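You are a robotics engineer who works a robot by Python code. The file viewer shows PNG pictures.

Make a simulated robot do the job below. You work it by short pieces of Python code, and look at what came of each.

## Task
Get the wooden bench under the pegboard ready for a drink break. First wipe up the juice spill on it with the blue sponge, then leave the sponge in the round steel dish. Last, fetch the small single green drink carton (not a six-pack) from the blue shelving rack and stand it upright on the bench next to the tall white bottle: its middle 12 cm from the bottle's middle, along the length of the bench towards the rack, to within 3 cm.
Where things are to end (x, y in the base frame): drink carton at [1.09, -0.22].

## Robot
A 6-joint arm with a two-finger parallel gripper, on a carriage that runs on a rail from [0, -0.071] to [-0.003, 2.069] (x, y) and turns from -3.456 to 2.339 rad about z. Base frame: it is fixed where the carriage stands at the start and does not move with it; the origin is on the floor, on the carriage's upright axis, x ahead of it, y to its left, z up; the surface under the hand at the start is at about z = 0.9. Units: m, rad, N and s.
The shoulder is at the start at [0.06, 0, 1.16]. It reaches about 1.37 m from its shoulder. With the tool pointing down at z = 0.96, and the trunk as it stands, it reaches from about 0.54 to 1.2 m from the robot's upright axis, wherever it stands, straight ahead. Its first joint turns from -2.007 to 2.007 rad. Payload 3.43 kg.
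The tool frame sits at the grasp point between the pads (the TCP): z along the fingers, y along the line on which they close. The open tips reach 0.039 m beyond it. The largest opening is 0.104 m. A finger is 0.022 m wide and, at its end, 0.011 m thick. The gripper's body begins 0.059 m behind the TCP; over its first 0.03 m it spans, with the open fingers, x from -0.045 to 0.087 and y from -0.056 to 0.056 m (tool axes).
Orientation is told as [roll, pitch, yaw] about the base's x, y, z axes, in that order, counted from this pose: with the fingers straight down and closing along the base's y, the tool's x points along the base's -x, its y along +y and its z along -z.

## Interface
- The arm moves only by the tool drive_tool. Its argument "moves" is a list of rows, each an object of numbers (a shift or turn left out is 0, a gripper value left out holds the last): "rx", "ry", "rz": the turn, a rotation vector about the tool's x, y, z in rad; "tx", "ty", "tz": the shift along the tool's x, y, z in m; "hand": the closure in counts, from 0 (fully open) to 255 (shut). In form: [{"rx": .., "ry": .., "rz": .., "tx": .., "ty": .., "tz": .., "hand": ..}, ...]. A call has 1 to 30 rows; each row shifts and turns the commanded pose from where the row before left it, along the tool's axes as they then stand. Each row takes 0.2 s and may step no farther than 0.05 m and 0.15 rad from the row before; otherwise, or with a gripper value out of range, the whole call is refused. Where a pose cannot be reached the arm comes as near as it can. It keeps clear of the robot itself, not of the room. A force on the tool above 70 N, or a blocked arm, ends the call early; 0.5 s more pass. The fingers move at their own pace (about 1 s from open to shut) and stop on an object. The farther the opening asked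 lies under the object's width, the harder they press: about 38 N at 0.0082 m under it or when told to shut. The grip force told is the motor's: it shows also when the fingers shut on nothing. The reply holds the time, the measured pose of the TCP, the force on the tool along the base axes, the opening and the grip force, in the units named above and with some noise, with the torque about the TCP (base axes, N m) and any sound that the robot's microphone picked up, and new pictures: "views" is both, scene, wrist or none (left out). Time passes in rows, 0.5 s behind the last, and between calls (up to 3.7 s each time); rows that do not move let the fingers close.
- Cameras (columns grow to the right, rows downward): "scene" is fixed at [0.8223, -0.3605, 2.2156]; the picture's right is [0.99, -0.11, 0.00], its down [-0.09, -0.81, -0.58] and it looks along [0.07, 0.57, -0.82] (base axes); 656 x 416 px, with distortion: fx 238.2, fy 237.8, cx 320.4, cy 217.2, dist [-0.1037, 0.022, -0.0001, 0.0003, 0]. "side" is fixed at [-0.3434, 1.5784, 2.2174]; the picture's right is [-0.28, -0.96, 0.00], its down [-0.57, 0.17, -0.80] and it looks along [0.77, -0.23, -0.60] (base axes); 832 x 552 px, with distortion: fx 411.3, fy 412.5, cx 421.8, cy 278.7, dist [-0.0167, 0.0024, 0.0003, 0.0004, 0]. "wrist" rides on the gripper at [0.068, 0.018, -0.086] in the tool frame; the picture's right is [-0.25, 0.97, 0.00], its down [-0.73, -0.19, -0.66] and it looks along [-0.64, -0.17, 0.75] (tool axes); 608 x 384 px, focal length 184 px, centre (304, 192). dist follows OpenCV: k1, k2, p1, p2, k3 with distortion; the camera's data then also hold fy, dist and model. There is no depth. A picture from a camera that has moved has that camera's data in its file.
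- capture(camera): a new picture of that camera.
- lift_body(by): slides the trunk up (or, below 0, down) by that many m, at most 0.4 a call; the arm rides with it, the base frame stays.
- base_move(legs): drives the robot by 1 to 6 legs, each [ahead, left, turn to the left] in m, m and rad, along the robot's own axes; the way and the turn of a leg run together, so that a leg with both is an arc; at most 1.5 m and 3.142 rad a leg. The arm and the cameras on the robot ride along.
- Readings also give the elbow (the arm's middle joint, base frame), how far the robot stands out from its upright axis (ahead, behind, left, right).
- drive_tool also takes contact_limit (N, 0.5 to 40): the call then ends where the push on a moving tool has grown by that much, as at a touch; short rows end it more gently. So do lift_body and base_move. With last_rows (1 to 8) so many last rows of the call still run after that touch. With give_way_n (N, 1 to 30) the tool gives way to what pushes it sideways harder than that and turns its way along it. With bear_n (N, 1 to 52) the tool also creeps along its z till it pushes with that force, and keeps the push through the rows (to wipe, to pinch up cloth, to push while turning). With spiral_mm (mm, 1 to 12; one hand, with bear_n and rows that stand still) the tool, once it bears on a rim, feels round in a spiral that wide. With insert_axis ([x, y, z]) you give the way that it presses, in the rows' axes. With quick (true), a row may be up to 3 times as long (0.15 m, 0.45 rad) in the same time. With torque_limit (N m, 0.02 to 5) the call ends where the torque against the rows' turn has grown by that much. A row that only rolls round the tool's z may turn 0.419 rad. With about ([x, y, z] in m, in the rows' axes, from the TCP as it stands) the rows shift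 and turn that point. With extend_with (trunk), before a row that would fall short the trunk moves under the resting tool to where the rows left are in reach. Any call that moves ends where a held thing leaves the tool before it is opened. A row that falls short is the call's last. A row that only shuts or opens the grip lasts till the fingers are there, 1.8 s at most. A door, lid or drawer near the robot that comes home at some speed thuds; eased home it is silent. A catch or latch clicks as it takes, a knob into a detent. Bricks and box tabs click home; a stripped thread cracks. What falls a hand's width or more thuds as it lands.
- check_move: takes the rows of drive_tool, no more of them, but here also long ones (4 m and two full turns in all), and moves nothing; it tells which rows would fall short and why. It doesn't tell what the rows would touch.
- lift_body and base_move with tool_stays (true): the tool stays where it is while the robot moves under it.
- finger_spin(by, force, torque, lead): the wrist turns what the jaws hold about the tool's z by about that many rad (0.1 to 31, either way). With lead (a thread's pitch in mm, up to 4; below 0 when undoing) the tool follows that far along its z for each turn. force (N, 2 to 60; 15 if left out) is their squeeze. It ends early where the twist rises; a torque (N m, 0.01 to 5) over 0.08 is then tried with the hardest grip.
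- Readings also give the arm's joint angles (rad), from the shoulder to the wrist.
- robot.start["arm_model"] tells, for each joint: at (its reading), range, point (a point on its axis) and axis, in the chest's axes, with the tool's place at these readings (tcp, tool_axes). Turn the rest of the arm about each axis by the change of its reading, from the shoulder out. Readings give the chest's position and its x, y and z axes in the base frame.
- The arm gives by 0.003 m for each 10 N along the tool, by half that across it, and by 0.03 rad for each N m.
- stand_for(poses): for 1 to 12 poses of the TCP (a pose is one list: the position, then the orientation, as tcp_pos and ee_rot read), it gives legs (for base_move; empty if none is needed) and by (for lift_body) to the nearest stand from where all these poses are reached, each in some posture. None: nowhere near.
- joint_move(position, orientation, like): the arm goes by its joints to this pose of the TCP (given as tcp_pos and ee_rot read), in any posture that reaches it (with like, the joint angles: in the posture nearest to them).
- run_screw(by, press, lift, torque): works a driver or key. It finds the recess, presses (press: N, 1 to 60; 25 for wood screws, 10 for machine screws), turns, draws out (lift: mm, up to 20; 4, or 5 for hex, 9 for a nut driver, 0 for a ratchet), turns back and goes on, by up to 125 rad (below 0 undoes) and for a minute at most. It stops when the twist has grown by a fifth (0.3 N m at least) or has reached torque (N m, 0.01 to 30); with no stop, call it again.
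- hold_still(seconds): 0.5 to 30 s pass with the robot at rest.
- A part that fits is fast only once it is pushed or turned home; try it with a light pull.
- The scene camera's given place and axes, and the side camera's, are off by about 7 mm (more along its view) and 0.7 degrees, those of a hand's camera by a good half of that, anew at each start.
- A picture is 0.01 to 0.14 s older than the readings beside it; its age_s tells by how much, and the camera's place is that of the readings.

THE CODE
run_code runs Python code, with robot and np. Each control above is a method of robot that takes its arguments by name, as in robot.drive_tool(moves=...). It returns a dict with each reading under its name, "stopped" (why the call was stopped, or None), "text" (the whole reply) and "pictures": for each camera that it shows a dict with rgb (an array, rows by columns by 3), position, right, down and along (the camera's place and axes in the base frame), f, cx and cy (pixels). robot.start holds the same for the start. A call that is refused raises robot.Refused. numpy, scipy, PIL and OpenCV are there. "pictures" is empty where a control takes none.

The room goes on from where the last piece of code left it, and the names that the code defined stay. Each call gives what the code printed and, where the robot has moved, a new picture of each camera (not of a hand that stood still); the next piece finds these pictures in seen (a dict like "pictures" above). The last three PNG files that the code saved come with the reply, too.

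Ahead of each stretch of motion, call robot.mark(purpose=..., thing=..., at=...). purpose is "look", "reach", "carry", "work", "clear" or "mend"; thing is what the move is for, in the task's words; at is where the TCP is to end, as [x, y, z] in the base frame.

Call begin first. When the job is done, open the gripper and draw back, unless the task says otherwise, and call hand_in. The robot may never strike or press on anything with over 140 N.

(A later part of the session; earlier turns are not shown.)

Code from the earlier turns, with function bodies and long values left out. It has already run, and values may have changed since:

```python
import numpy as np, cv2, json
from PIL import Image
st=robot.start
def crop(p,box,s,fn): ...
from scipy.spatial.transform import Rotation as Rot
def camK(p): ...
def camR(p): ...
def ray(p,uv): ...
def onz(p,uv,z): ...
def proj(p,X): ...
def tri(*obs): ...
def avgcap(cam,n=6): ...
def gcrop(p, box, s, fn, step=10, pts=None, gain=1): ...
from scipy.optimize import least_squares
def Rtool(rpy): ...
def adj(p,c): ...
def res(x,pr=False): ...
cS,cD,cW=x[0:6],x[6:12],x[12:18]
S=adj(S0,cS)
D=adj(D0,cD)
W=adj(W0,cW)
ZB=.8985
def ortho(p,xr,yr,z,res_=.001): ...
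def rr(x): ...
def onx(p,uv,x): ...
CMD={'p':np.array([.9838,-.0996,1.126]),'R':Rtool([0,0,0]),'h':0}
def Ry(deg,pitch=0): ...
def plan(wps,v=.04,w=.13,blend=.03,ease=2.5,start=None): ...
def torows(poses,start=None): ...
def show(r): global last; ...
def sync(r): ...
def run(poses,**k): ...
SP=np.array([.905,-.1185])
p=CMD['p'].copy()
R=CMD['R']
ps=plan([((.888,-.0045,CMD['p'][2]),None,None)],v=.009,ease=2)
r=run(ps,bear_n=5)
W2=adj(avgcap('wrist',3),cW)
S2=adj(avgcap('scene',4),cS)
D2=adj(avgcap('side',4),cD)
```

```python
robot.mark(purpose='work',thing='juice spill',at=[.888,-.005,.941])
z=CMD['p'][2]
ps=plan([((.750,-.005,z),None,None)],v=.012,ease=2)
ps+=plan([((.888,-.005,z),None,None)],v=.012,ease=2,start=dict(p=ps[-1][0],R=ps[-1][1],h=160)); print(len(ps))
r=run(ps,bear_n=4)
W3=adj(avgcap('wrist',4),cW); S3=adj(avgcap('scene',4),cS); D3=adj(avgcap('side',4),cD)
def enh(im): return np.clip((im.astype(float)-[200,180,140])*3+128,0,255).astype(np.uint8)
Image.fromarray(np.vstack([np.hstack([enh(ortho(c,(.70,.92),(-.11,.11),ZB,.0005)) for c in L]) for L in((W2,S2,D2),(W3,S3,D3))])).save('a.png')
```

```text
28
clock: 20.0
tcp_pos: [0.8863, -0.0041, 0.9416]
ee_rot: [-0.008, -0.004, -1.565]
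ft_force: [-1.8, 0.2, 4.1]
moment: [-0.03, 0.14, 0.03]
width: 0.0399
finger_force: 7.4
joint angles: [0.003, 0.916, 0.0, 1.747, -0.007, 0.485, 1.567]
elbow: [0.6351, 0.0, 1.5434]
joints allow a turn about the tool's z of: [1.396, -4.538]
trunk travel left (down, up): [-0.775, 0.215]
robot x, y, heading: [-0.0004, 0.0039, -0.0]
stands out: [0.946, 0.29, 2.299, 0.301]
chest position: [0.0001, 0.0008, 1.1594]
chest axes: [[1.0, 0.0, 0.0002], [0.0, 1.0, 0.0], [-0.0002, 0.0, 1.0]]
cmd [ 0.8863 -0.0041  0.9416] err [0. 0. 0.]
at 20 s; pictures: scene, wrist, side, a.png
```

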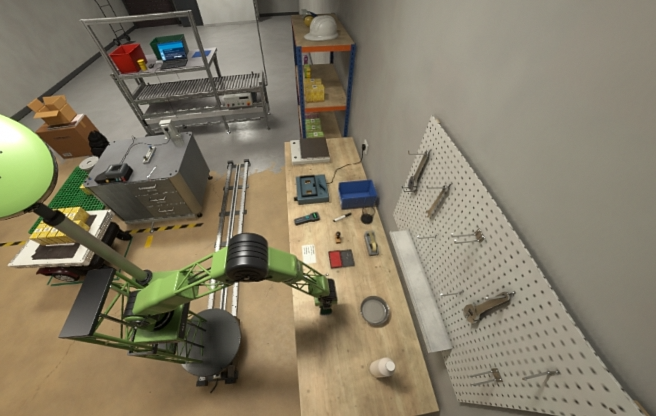

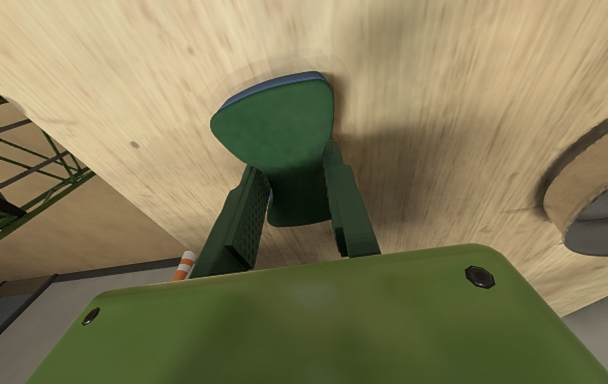

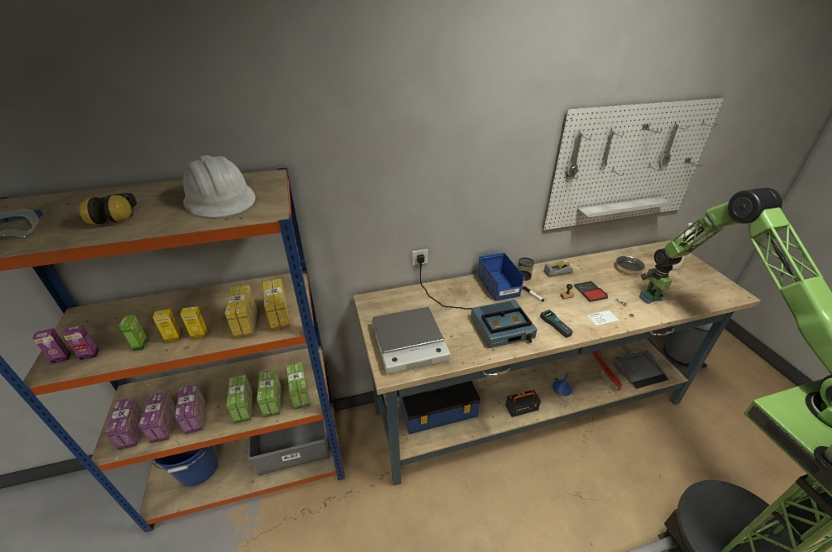

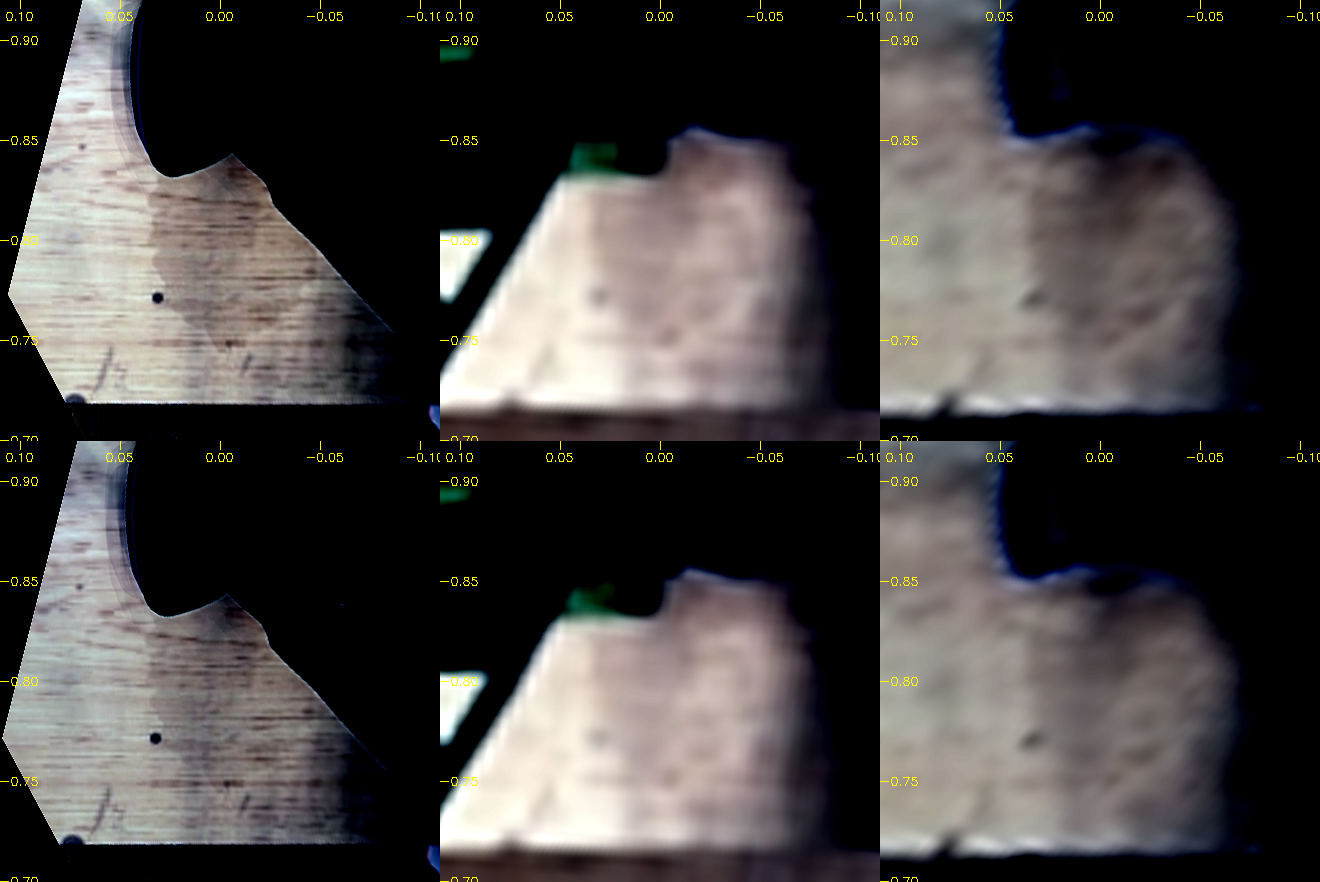

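```python
def orthof(p,xr,yr,z,res_=.001):
    xs=np.arange(xr[1],xr[0],-res_); ys=np.arange(yr[1],yr[0],-res_)
    Y,X=np.meshgrid(ys,xs); uv=proj(p,np.c_[X.ravel(),Y.ravel(),np.full(X.size,z)]).reshape(*X.shape,2).astype(np.float32)
    return cv2.remap(p['rgb'].astype(np.float32),uv[...,0],uv[...,1],cv2.INTER_LINEAR),xs,ys
for nm,c in (('W2',W2),('W3',W3)):
    o,xs,ys=orthof(c,(.80,.82),(.015,.055),ZB,.002); m=o.mean(0); print(nm,ys.round(3)); print(m.T.round(1))
gcrop(W2,(80,90,260,230),4,'a.png'); gcrop(W3,(80,90,260,230),4,'b.png')
a=np.array(Image.open('a.png')); b=np.array(Image.open('b.png')); Image.fromarray(np.hstack([a,b])).save('a.png')
o2=orthof(D2,(.70,.92),(-.11,.11),ZB,.0005)[0]; o3=orthof(D3,(.70,.92),(-.11,.11),ZB,.0005)[0]
s2=orthof(S2,(.70,.92),(-.11,.11),ZB,.0005)[0]; s3=orthof(S3,(.70,.92),(-.11,.11),ZB,.0005)[0]
Image.fromarray(np.clip(np.hstack([o3-o2,s3-s2])*12+128,0,255).astype(np.uint8)).save('b.png')
```

```text
W2 [0.055 0.053 0.051 0.049 0.047 0.045 0.043 0.041 0.039 0.037 0.035 0.033
 0.031 0.029 0.027 0.025 0.023 0.021 0.019 0.017]
[[228.6 227.  227.  227.6 228.3 228.3 228.8 227.9 226.6 225.8 221.1 214.7
  212.8 210.2 209.5 210.3 209.8 207.9 206.8 203.9]
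 [208.1 206.1 206.4 206.6 207.1 207.1 207.  205.7 204.6 203.2 197.  189.4
  187.3 184.2 183.4 184.2 183.9 181.8 180.4 177.7]
 [165.2 163.1 163.  163.3 163.5 163.6 163.6 161.8 160.2 159.6 154.1 146.5
  144.2 141.9 141.5 142.2 141.8 139.7 138.3 135.4]]
W3 [0.055 0.053 0.051 0.049 0.047 0.045 0.043 0.041 0.039 0.037 0.035 0.033
 0.031 0.029 0.027 0.025 0.023 0.021 0.019 0.017]
[[214.6 213.7 214.  214.9 215.3 215.4 215.1 213.9 213.6 211.5 206.6 203.8
  202.2 200.4 201.  201.5 199.7 198.9 196.4 195.5]
 [194.9 193.9 194.  194.7 195.  194.9 194.3 192.9 192.4 189.4 183.6 180.9
  178.8 176.7 177.4 178.  176.  175.1 172.4 171.3]
 [154.3 152.9 152.8 153.3 153.7 153.9 152.7 151.  150.8 148.5 143.2 140.
  138.5 137.1 137.6 138.3 136.2 135.4 132.8 131.1]]
at 20 s; pictures: a.png, b.png
```

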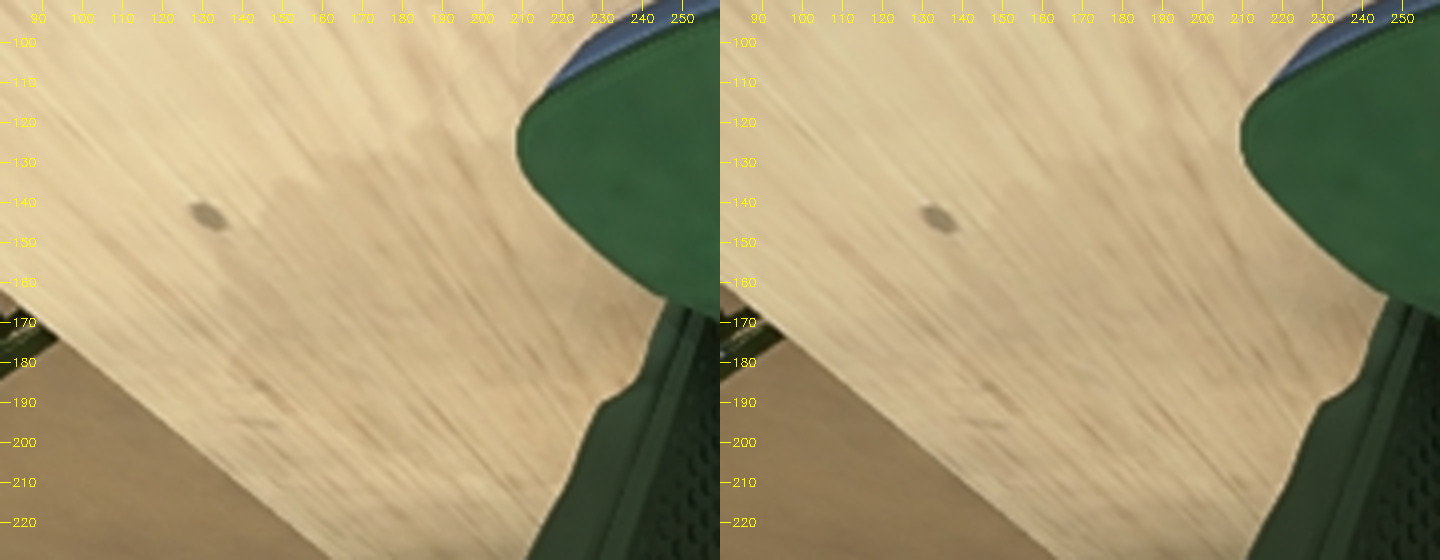

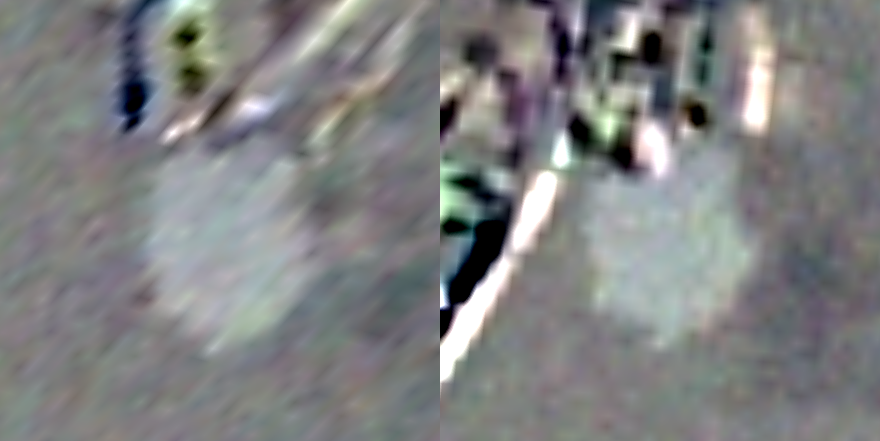

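```python
r=robot.hold_still(seconds=6); show(r)
W4=adj(avgcap('wrist',6),cW); S4=adj(avgcap('scene',8),cS); D4=adj(avgcap('side',8),cD)
def O(c): return orthof(c,(.70,.92),(-.11,.11),ZB,.0005)[0]
def dif(a,b):
    a,b=O(a),O(b); q=(a+1)/(b+1); q/=np.median(q[250:380,30:100].reshape(-1,3),0); 
    print((q[230:290,190:230].reshape(-1,3).mean(0)-1).round(4)); return np.clip((q-1)*2400+128,0,255).astype(np.uint8)
Image.fromarray(np.vstack([np.hstack([dif(W3,W2),dif(S3,S2),dif(D3,D2)]),np.hstack([dif(W4,W3),dif(S4,S3),dif(D4,D3)])])).save('a.png')
```

```text
clock: 26.0
tcp_pos: [0.8863, -0.004, 0.9415]
ee_rot: [-0.008, -0.004, -1.565]
ft_force: [-2.9, 0.5, 3.6]
mean force: [-2.55, -0.29, 3.65]
moment: [-0.02, 0.11, 0.01]
width: 0.0399
finger_force: 6.9
joint angles: [0.003, 0.916, 0.0, 1.747, -0.007, 0.483, 1.567]
elbow: [0.6351, 0.0, 1.5434]
trunk travel left (down, up): [-0.775, 0.215]
robot x, y, heading: [-0.0004, 0.0039, -0.0]
stands out: [0.946, 0.29, 2.299, 0.301]
chest position: [-0.0, 0.0008, 1.1594]
chest axes: [[1.0, 0.0, 0.0002], [0.0, 1.0, 0.0], [-0.0002, 0.0, 1.0]]
[0.0151 0.0203 0.0276]
[0.0163 0.0231 0.0314]
[0.0165 0.0219 0.0302]
[0.0174 0.0207 0.026 ]
[0.0137 0.0181 0.0188]
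[0.0184 0.0217 0.0249]
at 26 s; pictures: scene, wrist, side, a.png
```

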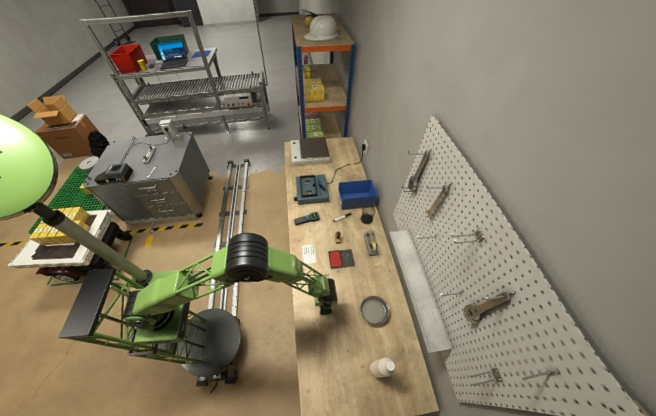

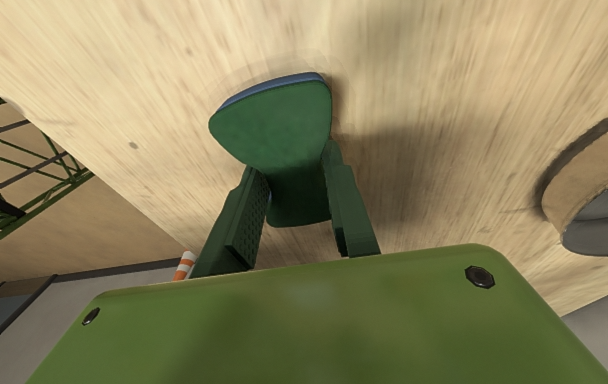

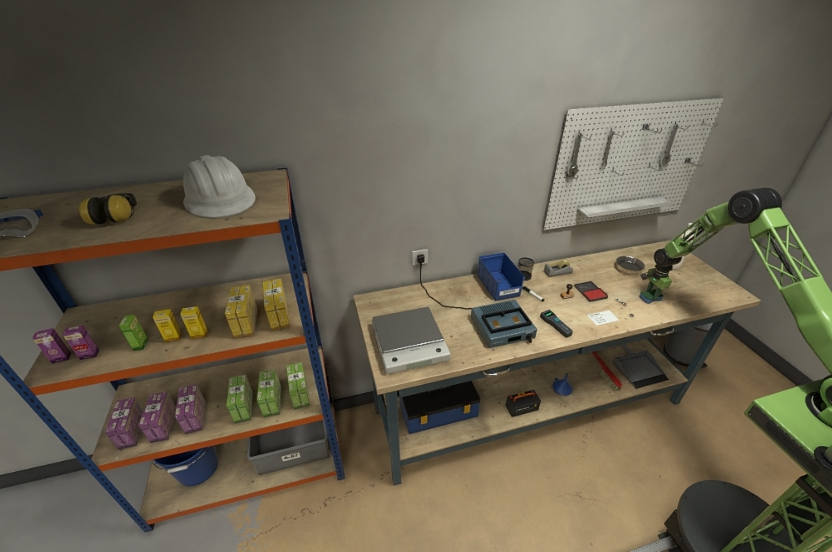

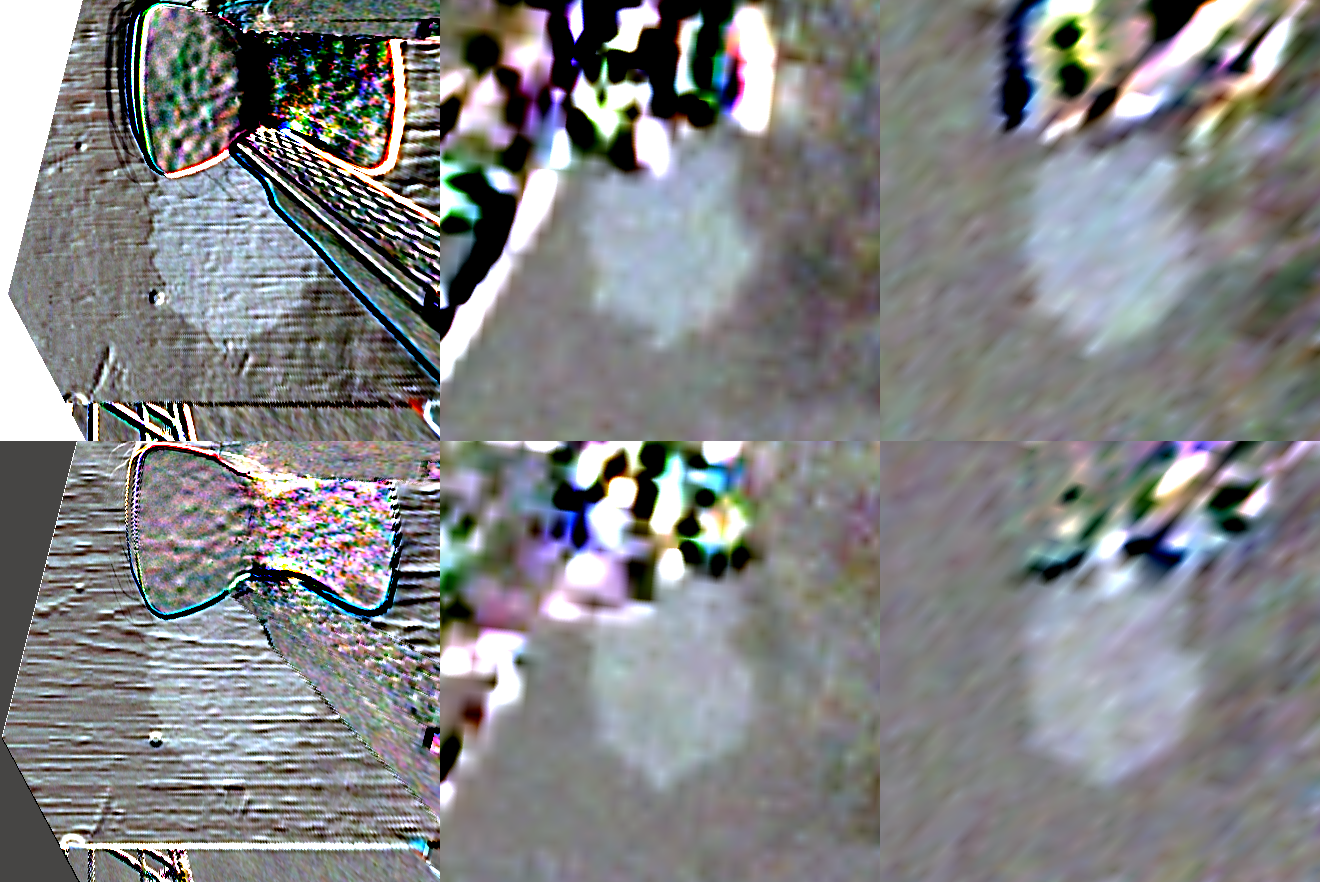

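```python
gcrop(D4,(560,185,700,310),8,'a.png',gain=1.2)
print('ledge far front',tri((S,(388.7,231.7)),(D,(588,217))))
# gripper body corners in wrist cam, in tool frame
Rt=Rtool(last['ee_rot']); Tp=np.array(last['tcp_pos'])
for u in [(100,292),(490,246)]:
    o,d=ray(W4,u); o=Rt.T@(o-Tp); d=Rt.T@d
    for z in(-.059,-.065): print(u,o+d*(z-o[2])/d[2])
for u in [(20,384),(608,360)]:
    o,d=ray(W4,u); o=Rt.T@(o-Tp); d=Rt.T@d
    for xx in(.02,.025,.03): print(u,o+d*(xx-o[0])/d[0])
# carton
for u in [(132.7,350.2),(142.5,349.3),(147.5,340)]: print('bot',onz(D,u,1.093))
for h in (.11,.12,.13): print(h,[onz(D,u,1.093+h)[:2] for u in [(118.2,324.8),(128.5,324.5),(134,314.2),(124,315)]])
print('yellow',[onz(D,u,1.093)[:2] for u in [(165,342.5),(178.5,339.5),(180.3,337)]],'purple',[onz(D,u,1.093)[:2] for u in [(80,359),(95,355.5),(98.5,349.5)]])
```

```text
ledge far front (array([1.2285, 0.223 , 1.2217]), [0.0022, 0.0022])
(100, 292) [ 0.0226 -0.0551 -0.059 ]
(100, 292) [ 0.0339 -0.0352 -0.065 ]
(490, 246) [ 0.0204  0.0548 -0.059 ]
(490, 246) [ 0.0322  0.0467 -0.065 ]
(20, 384) [ 0.02   -0.0626 -0.079 ]
(20, 384) [ 0.025  -0.0534 -0.0793]
(20, 384) [ 0.03   -0.0442 -0.0797]
(608, 360) [ 0.02    0.0573 -0.0783]
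(608, 360) [ 0.025   0.0536 -0.0788]
(608, 360) [ 0.03    0.0499 -0.0792]
bot [0.9834 2.3161 1.093 ]
bot [0.9784 2.2815 1.093 ]
bot [1.0273 2.2748 1.093 ]
0.11 [array([1.008 , 2.3284]), array([0.9994, 2.2925]), array([1.0565, 2.2877]), array([1.0618, 2.3229])]
0.12 [array([0.9947, 2.321 ]), array([0.9862, 2.2855]), array([1.0427, 2.2808]), array([1.048 , 2.3156])]
0.13 [array([0.9814, 2.3137]), array([0.973 , 2.2785]), array([1.029 , 2.2738]), array([1.0342, 2.3083])]
yellow [array([0.9941, 2.2067]), array([0.9973, 2.1595]), array([1.0102, 2.1552])] purple [array([0.9877, 2.4925]), array([0.9921, 2.4447]), array([1.0228, 2.442 ])]
at 26 s; pictures: a.png
```

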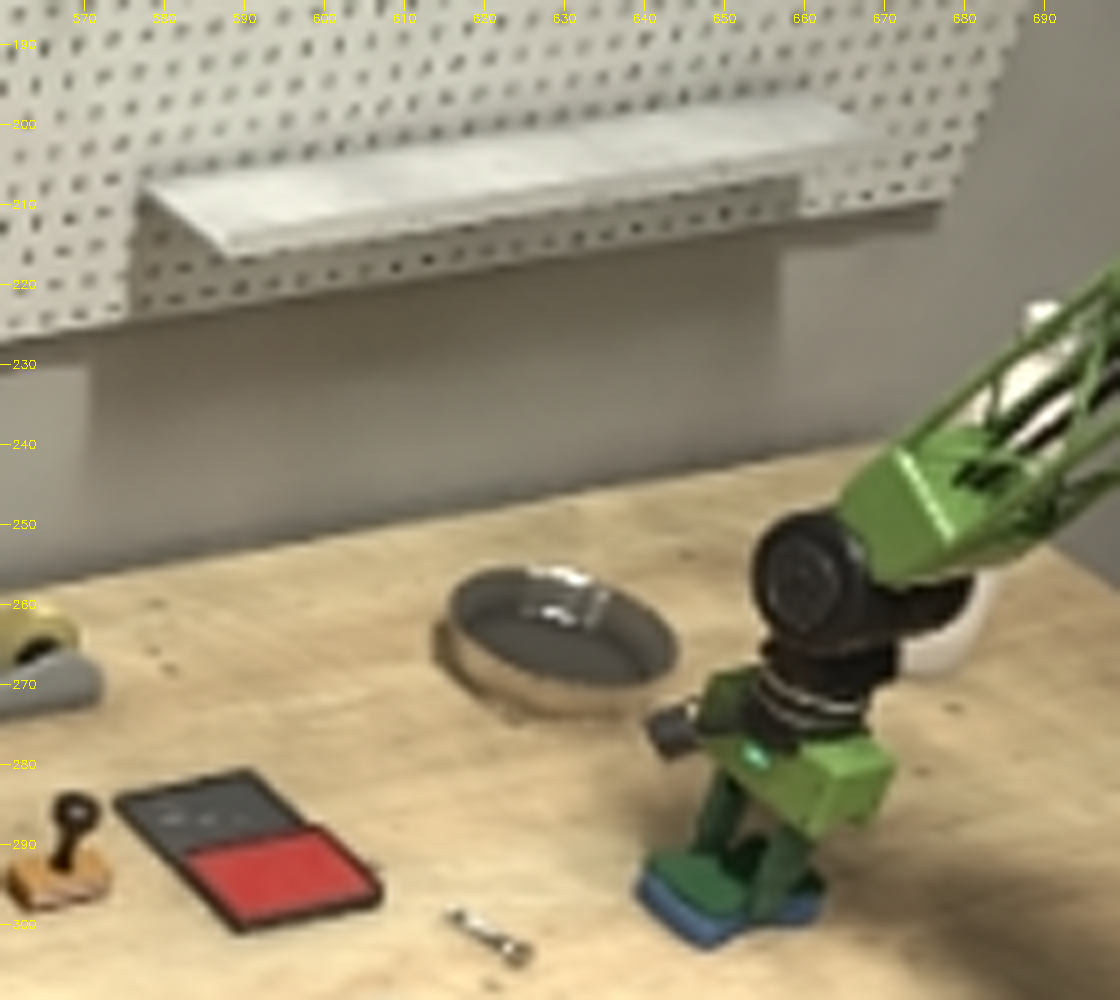

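```python
DI=np.array([1.142,-.067])
robot.mark(purpose='carry',thing='blue sponge',at=[*map(float,DI),.949])
p=CMD['p']
ps=plan([((p[0]+.005,p[1],1.012),Ry(-90),None),((*DI,1.012),None,None),((*DI,.985),None,None)],v=.04,blend=.025,ease=2)
print(len(ps),robot.check_move(moves=torows(ps))['text'])
r=run(ps)
W5=adj(avgcap('wrist',3),cW); S5=adj(avgcap('scene',6),cS); D5=adj(avgcap('side',6),cD)
Image.fromarray(np.hstack([ortho(W5,(1.03,1.25),(-.18,.04),z,.0004) for z in (.935,last['tcp_pos'][2]-.02,.9005)])).save('a.png')
Image.fromarray(np.hstack([ortho(c,(.68,.98),(-.13,.13),ZB,.0005) for c in (S5,D5)])).save('b.png')
```

```text
11 every row is in reach
clock: 28.6
tcp_pos: [1.1432, -0.0693, 0.985]
ee_rot: [0.005, 0.003, -1.574]
ft_force: [0.2, 0.0, -1.1]
moment: [0.01, 0.01, 0.0]
width: 0.0399
finger_force: 6.9
joint angles: [0.065, 1.187, 0.0, 0.873, 0.005, 1.075, 1.508]
elbow: [0.7154, -0.0416, 1.3753]
joints allow a turn about the tool's z of: [1.396, -4.363]
trunk travel left (down, up): [-0.775, 0.215]
robot x, y, heading: [-0.0004, 0.0039, -0.0]
stands out: [1.2, 0.29, 2.299, 0.301]
chest position: [0.0004, 0.0008, 1.1594]
chest axes: [[1.0, 0.0, 0.0], [0.0, 1.0, 0.0], [0.0, 0.0, 1.0]]
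cmd [ 1.142 -0.067  0.985] err [ 0.0012 -0.0023  0.    ]
at 29 s; pictures: scene, wrist, side, a.png, b.png
```

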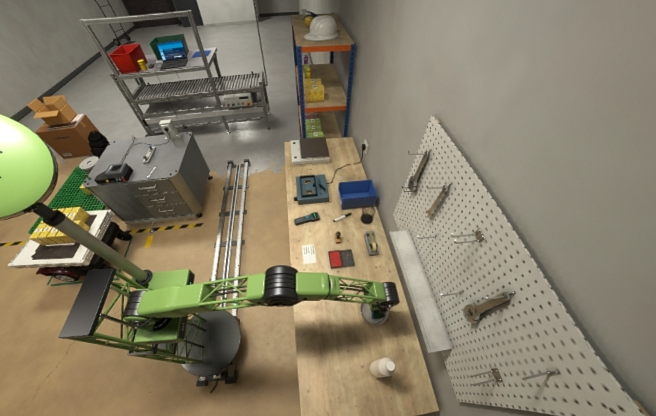

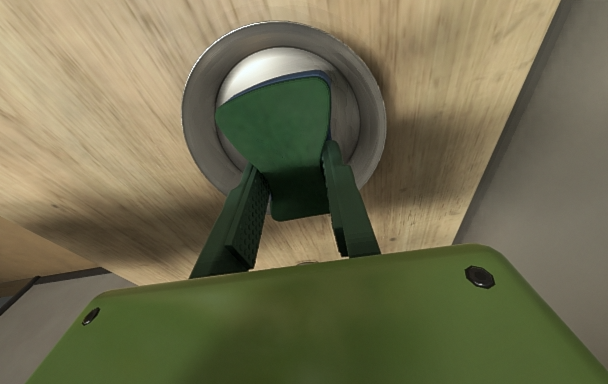

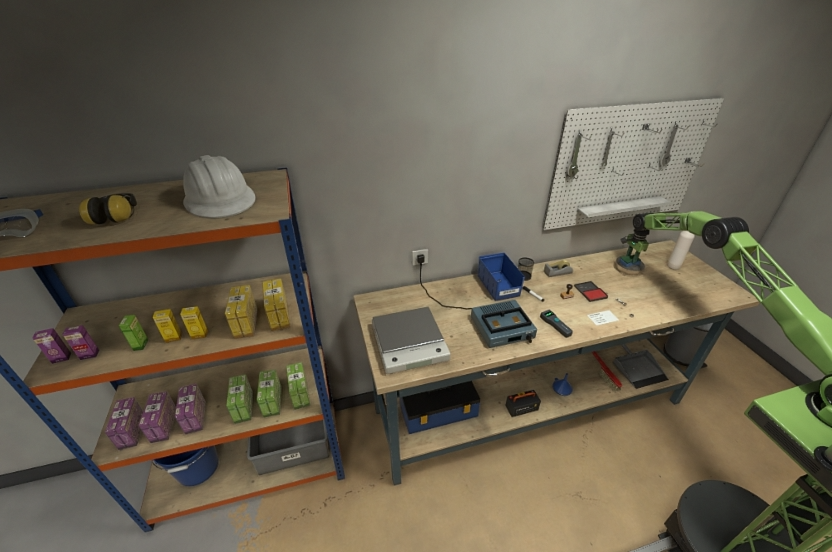

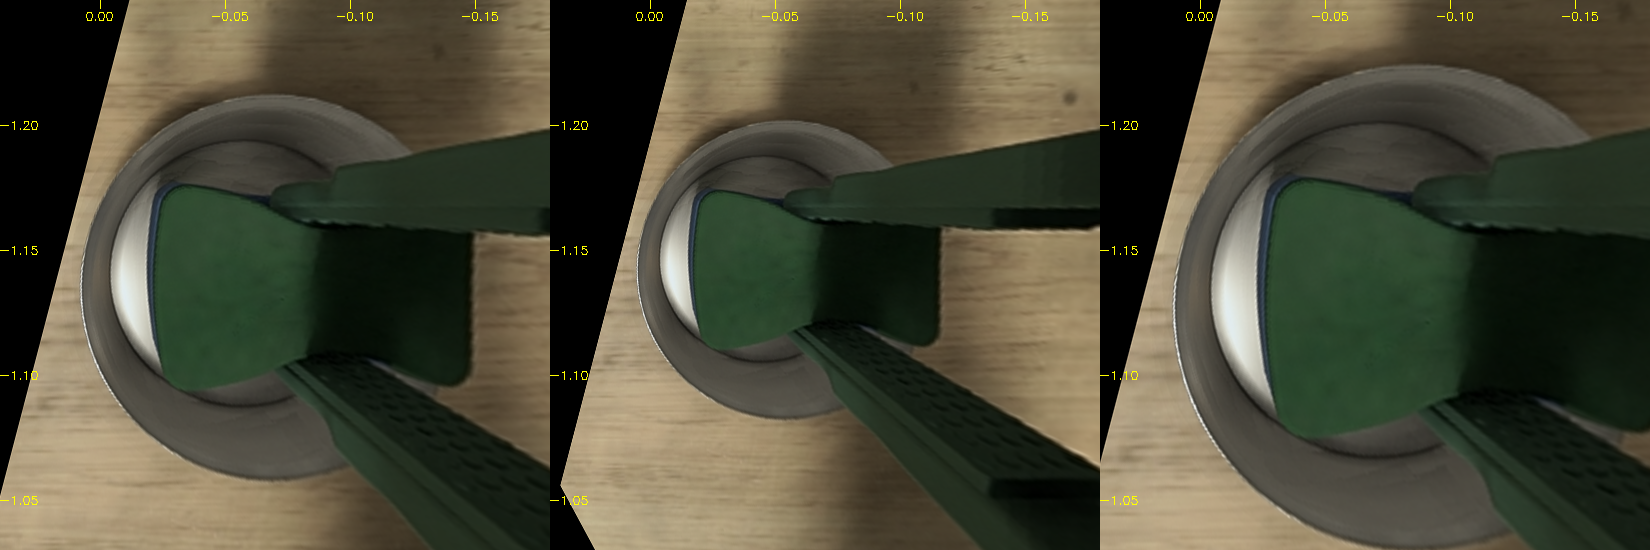

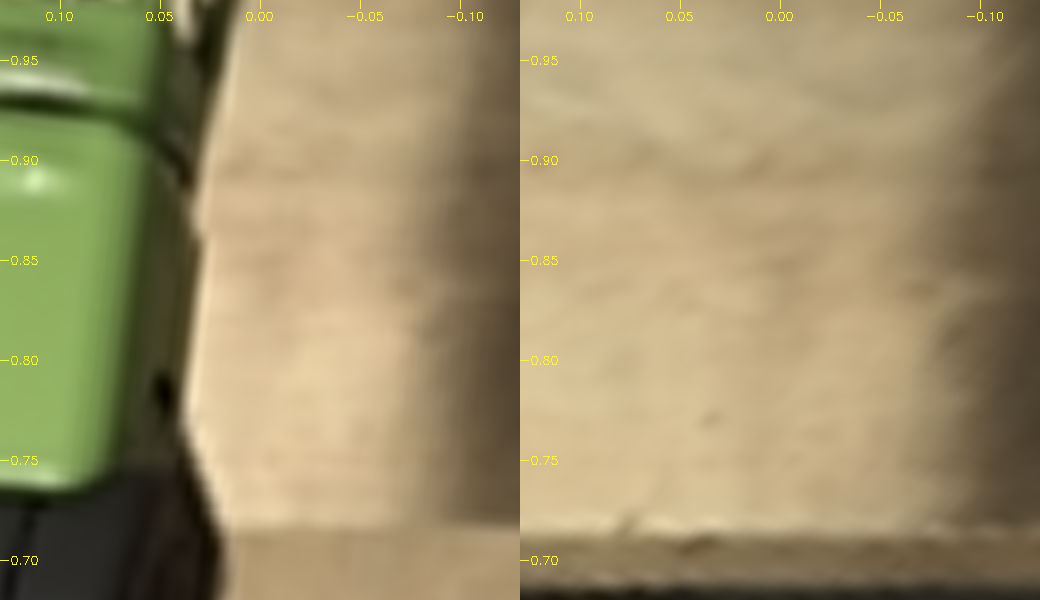

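```python
robot.mark(purpose='carry',thing='blue sponge',at=[1.137,-.069,.947])
ps=plan([((1.1365,-.069,.968),None,None),((1.1365,-.069,.9465),None,None)],v=.012,blend=.005,ease=1.5)
r=run(ps,contact_limit=3)
```

```text
clock: 30.7
tcp_pos: [1.1383, -0.0713, 0.9609]
ee_rot: [0.007, 0.006, -1.574]
ft_force: [1.2, -0.2, 1.0]
moment: [0.03, -0.01, -0.02]
width: 0.0399
finger_force: 7.4
joint angles: [0.066, 1.197, 0.0, 0.909, 0.005, 1.03, 1.504]
elbow: [0.7179, -0.043, 1.3705]
joints allow a turn about the tool's z of: [1.396, -4.363]
trunk travel left (down, up): [-0.775, 0.215]
robot x, y, heading: [-0.0004, 0.0039, -0.0]
stands out: [1.194, 0.29, 2.299, 0.301]
chest position: [0.0002, 0.0008, 1.1594]
chest axes: [[1.0, 0.0, 0.0001], [0.0, 1.0, 0.0], [-0.0001, 0.0, 1.0]]
stopped in row 4: the force on the tool changed by as much as was asked; the commanded pose now lies on the row's line, as far along as the tool got
cmd [ 1.1383 -0.0713  0.9609] err [0. 0. 0.]
at 31 s; pictures: scene, wrist, side
```

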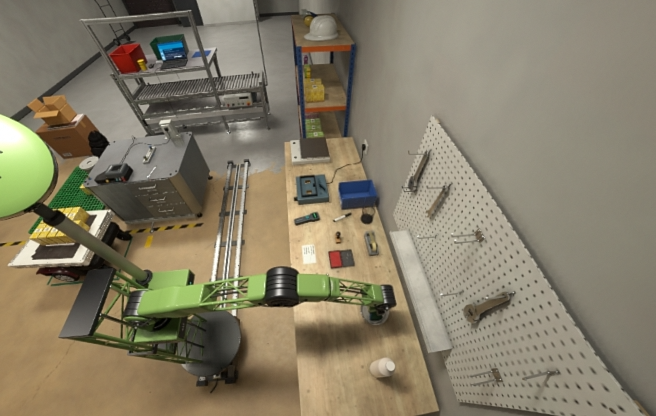

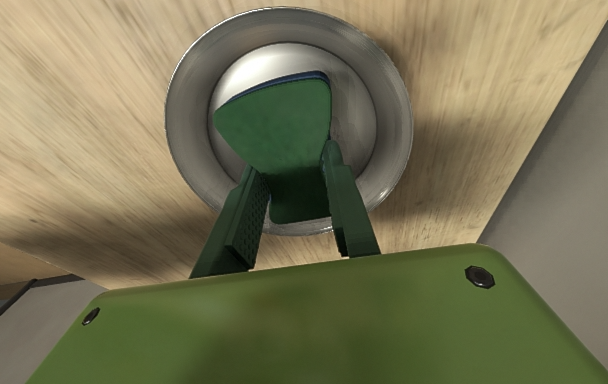

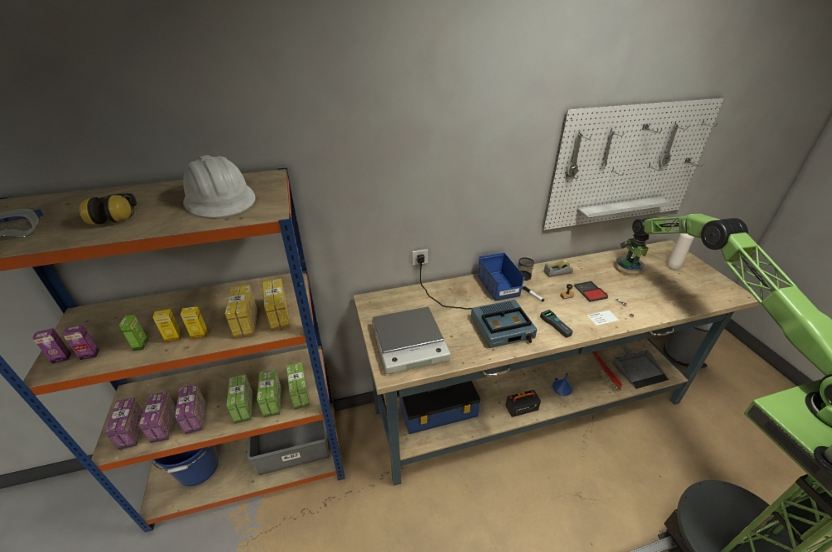

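```python
W6=adj(avgcap('wrist',4),cW)
gcrop(W6,(150,0,430,250),4,'a.png',step=20,gain=1.3)
Image.fromarray(np.vstack([np.hstack([ortho(c,(1.05,1.23),(-.16,.02),z,.0005) for c in (W,W5,W6,S)]) for z in (.90,.915)])).save('b.png')
```

```text
at 31 s; pictures: a.png, b.png
```

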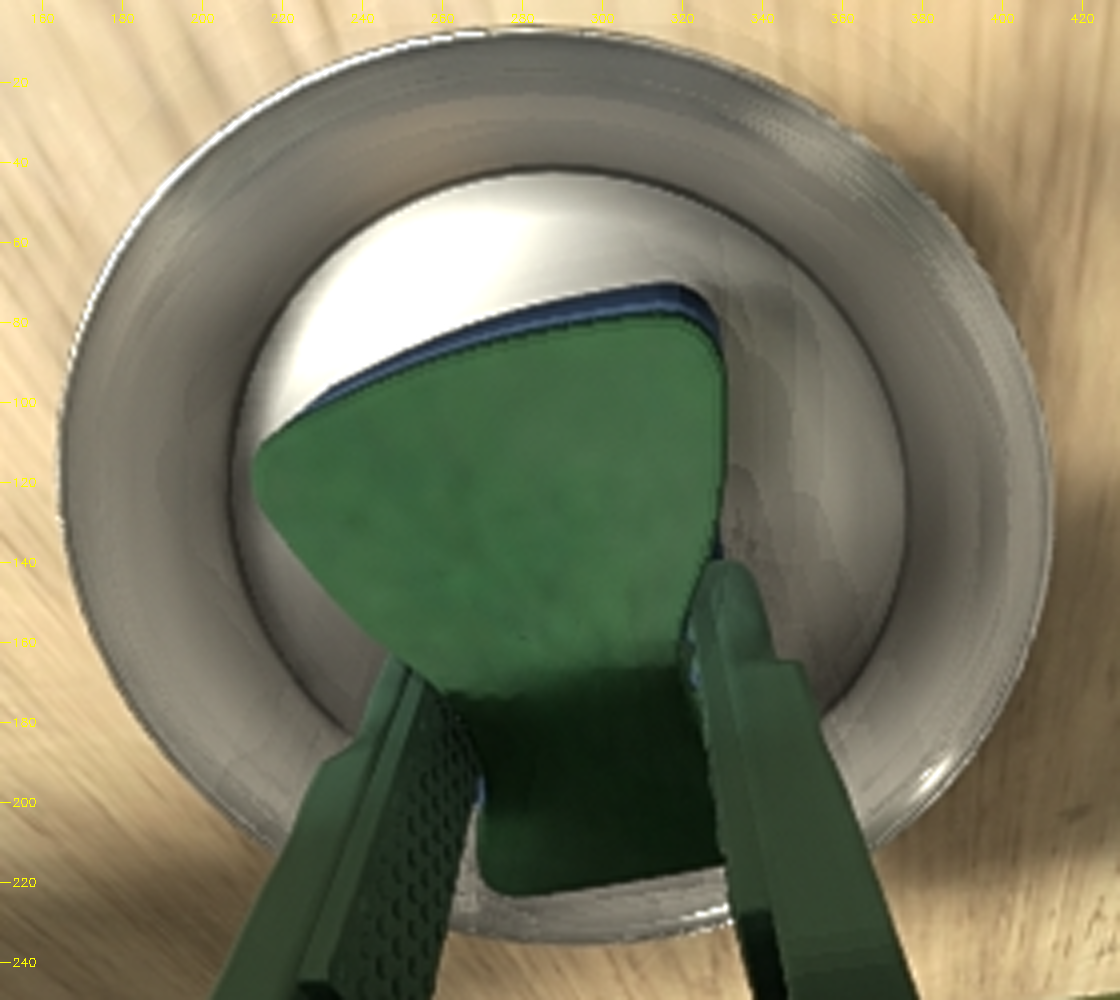

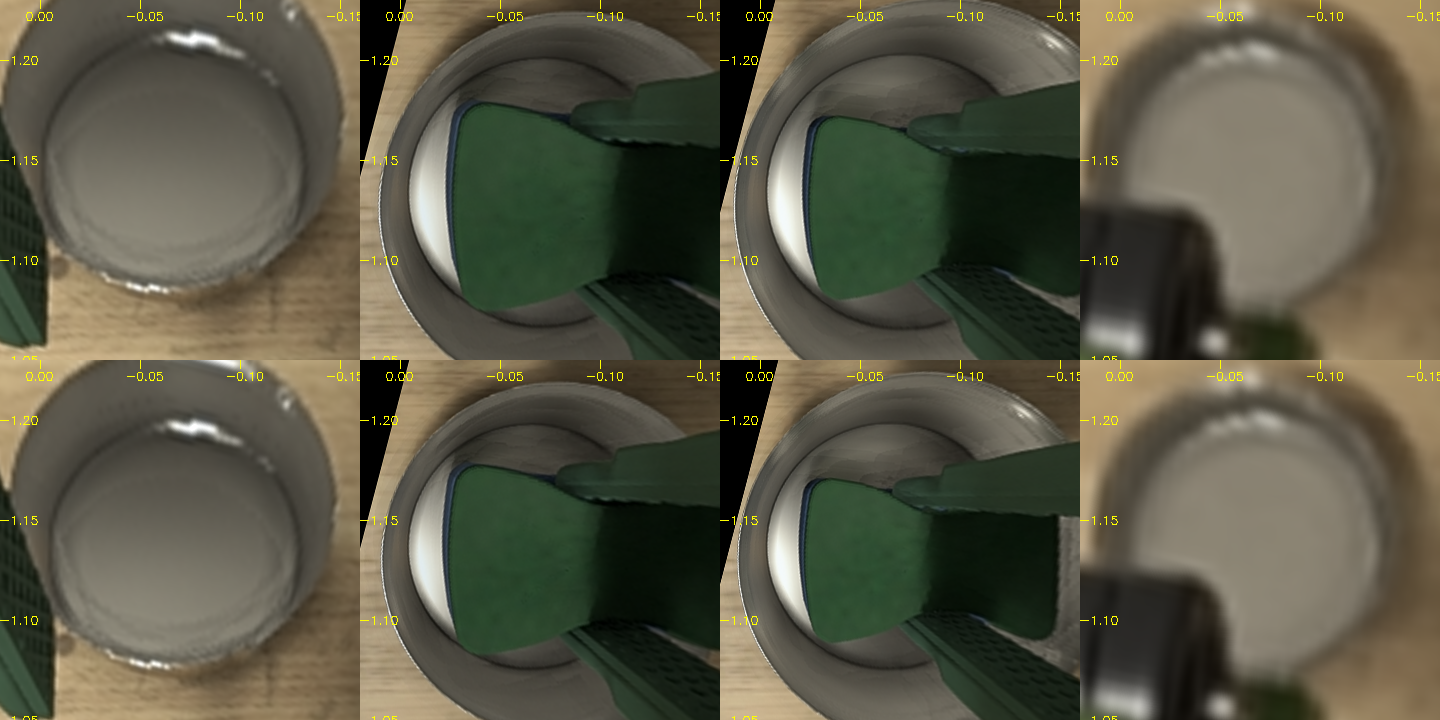

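```python
robot.mark(purpose='clear',thing='blue sponge',at=[1.10,-.069,1.04])
p,R=CMD['p'].copy(),CMD['R'].copy()
CMD['h']=72
ps=[(p,R,72)]+plan([((p[0],p[1],1.02),None,72),((1.10,-.069,1.045),None,72)],v=.03,blend=.02,ease=2)
r=run(ps)
```

```text
clock: 33.0
tcp_pos: [1.0973, -0.0676, 1.0419]
ee_rot: [0.008, 0.006, -1.574]
ft_force: [0.0, -0.3, 0.0]
moment: [0.0, 0.0, 0.03]
width: 0.075
finger_force: 0.1
joint angles: [0.066, 1.056, 0.0, 1.072, 0.005, 1.007, 1.504]
elbow: [0.6818, -0.039, 1.4611]
joints allow a turn about the tool's z of: [1.396, -4.363]
trunk travel left (down, up): [-0.775, 0.215]
robot x, y, heading: [-0.0004, 0.0039, -0.0]
stands out: [1.155, 0.289, 2.299, 0.301]
chest position: [0.0004, 0.0008, 1.1594]
chest axes: [[1.0, 0.0, -0.0001], [0.0, 1.0, 0.0], [0.0001, 0.0, 1.0]]
cmd [ 1.1   -0.069  1.045] err [-0.0027  0.0014 -0.0031]
at 33 s; pictures: scene, wrist, side
```

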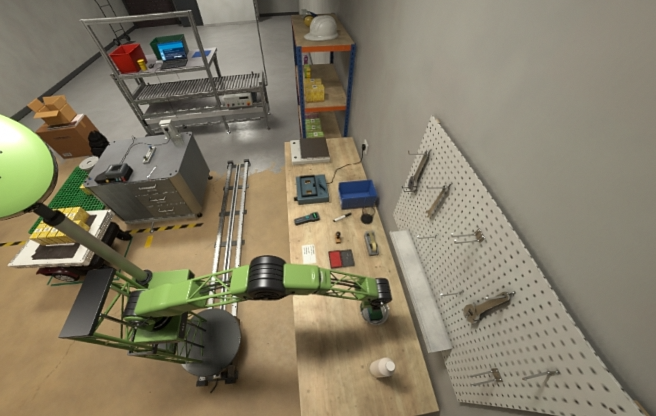

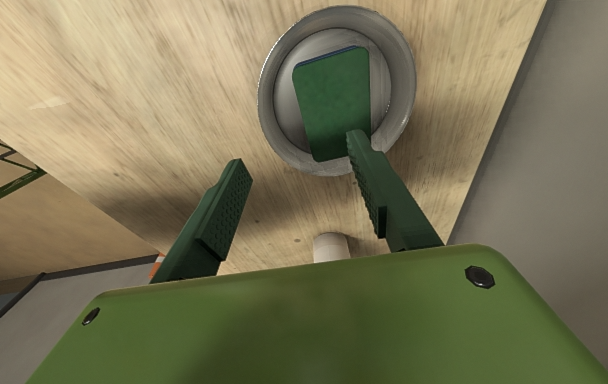

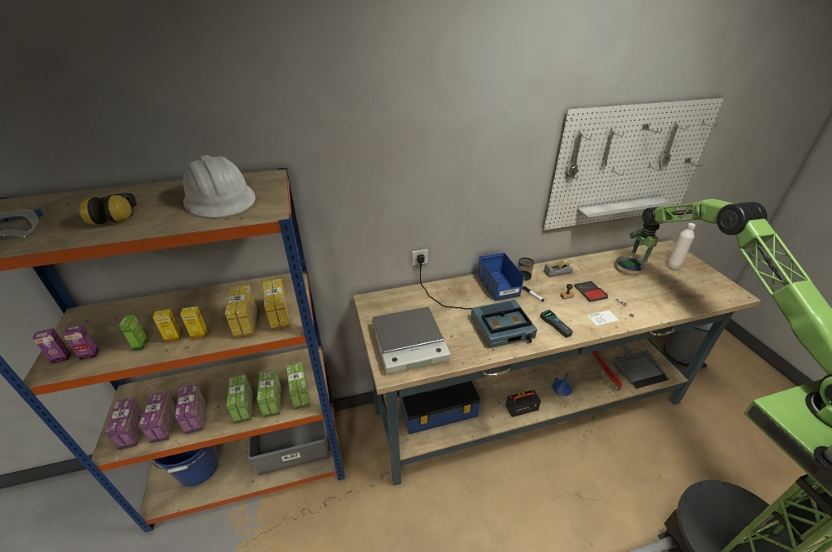

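```python
W7=adj(avgcap('wrist',5),cW); S7=adj(avgcap('scene',6),cS); D7=adj(avgcap('side',6),cD)
print('glint',onz(W7,(48,102),ZB))
Image.fromarray(np.hstack([ortho(c,(.68,1.0),(-.13,.13),ZB,.0005) for c in (W7,S7,D7)])).save('a.png')
am=st['arm_model']; JI=[0,1,3,4,5,6]
def fk(q,base=(0.0003,0.0008,1.1594),pts=False):
    T=np.eye(4); Pj=[]
    for k,i in enumerate(JI):
        a=np.array(am['axis'][i]);a/=np.linalg.norm(a);p=np.array(am['point'][i]); Rr=Rot.from_rotvec(a*(q[k]-am['at'][i])).as_matrix()
        Pj.append(T[:3,:3]@p+T[:3,3]+base)
        M=np.eye(4);M[:3,:3]=Rr;M[:3,3]=p-Rr@p;T=T@M
    Rt=T[:3,:3]@np.array(am['tool_axes']).T; U,_,V=np.linalg.svd(Rt)
    out=(T[:3,:3]@am['tcp']+T[:3,3]+base,U@V)
    return out+(np.array(Pj),) if pts else out
def ik(p,R,q0,base=(0.0003,0.0008,1.1594)):
    def f(q):
        a,b=fk(q,base); return np.r_[a-p,.3*Rot.from_matrix(b.T@R).as_rotvec(),1e-4*(q-q0)]
    return least_squares(f,q0).x
def qof(r): return np.array(r['joint angles'])[JI]
q0=qof(last); print(fk(q0)[0],last['tcp_pos'])
YC=-6.5; RC=Ry(YC,-60); print(RC.T)
qT=ik(np.array([.77,.25,1.24]),RC,np.array([-.3,.5,2,0,-.5,0])); print('travel',qT)
print('grasp',ik(np.array([.997,.228,1.185]),RC,qT),'place',ik(np.array([1.082,-.218,.99]),RC,np.array([.2,1,1.5,0,-.5,0])))
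qM=ik(np.array([.77,0.0008,1.24]),Ry(0,-60),np.array([0,.5,2,0,-.5,0])); print('mid',qM)
```

```text
glint [0.8267 0.0151 0.8985]
[ 1.0978 -0.0668  1.0404] [1.0973, -0.0676, 1.0419]
[[-0.4968  0.0566 -0.866 ]
 [ 0.1132  0.9936  0.    ]
 [ 0.8605 -0.098  -0.5   ]]
travel [-0.4753  0.4831  2.2408  0.8124 -0.7241 -0.3468]
grasp [-0.3188  0.726   1.8121  0.7841 -0.5395 -0.4811] place [ 0.232   1.0121  1.6574 -0.188  -0.5802  0.0984]
mid [-0.0001  0.4306  2.379   0.     -0.7153  0.0001]
at 33 s; pictures: a.png
```

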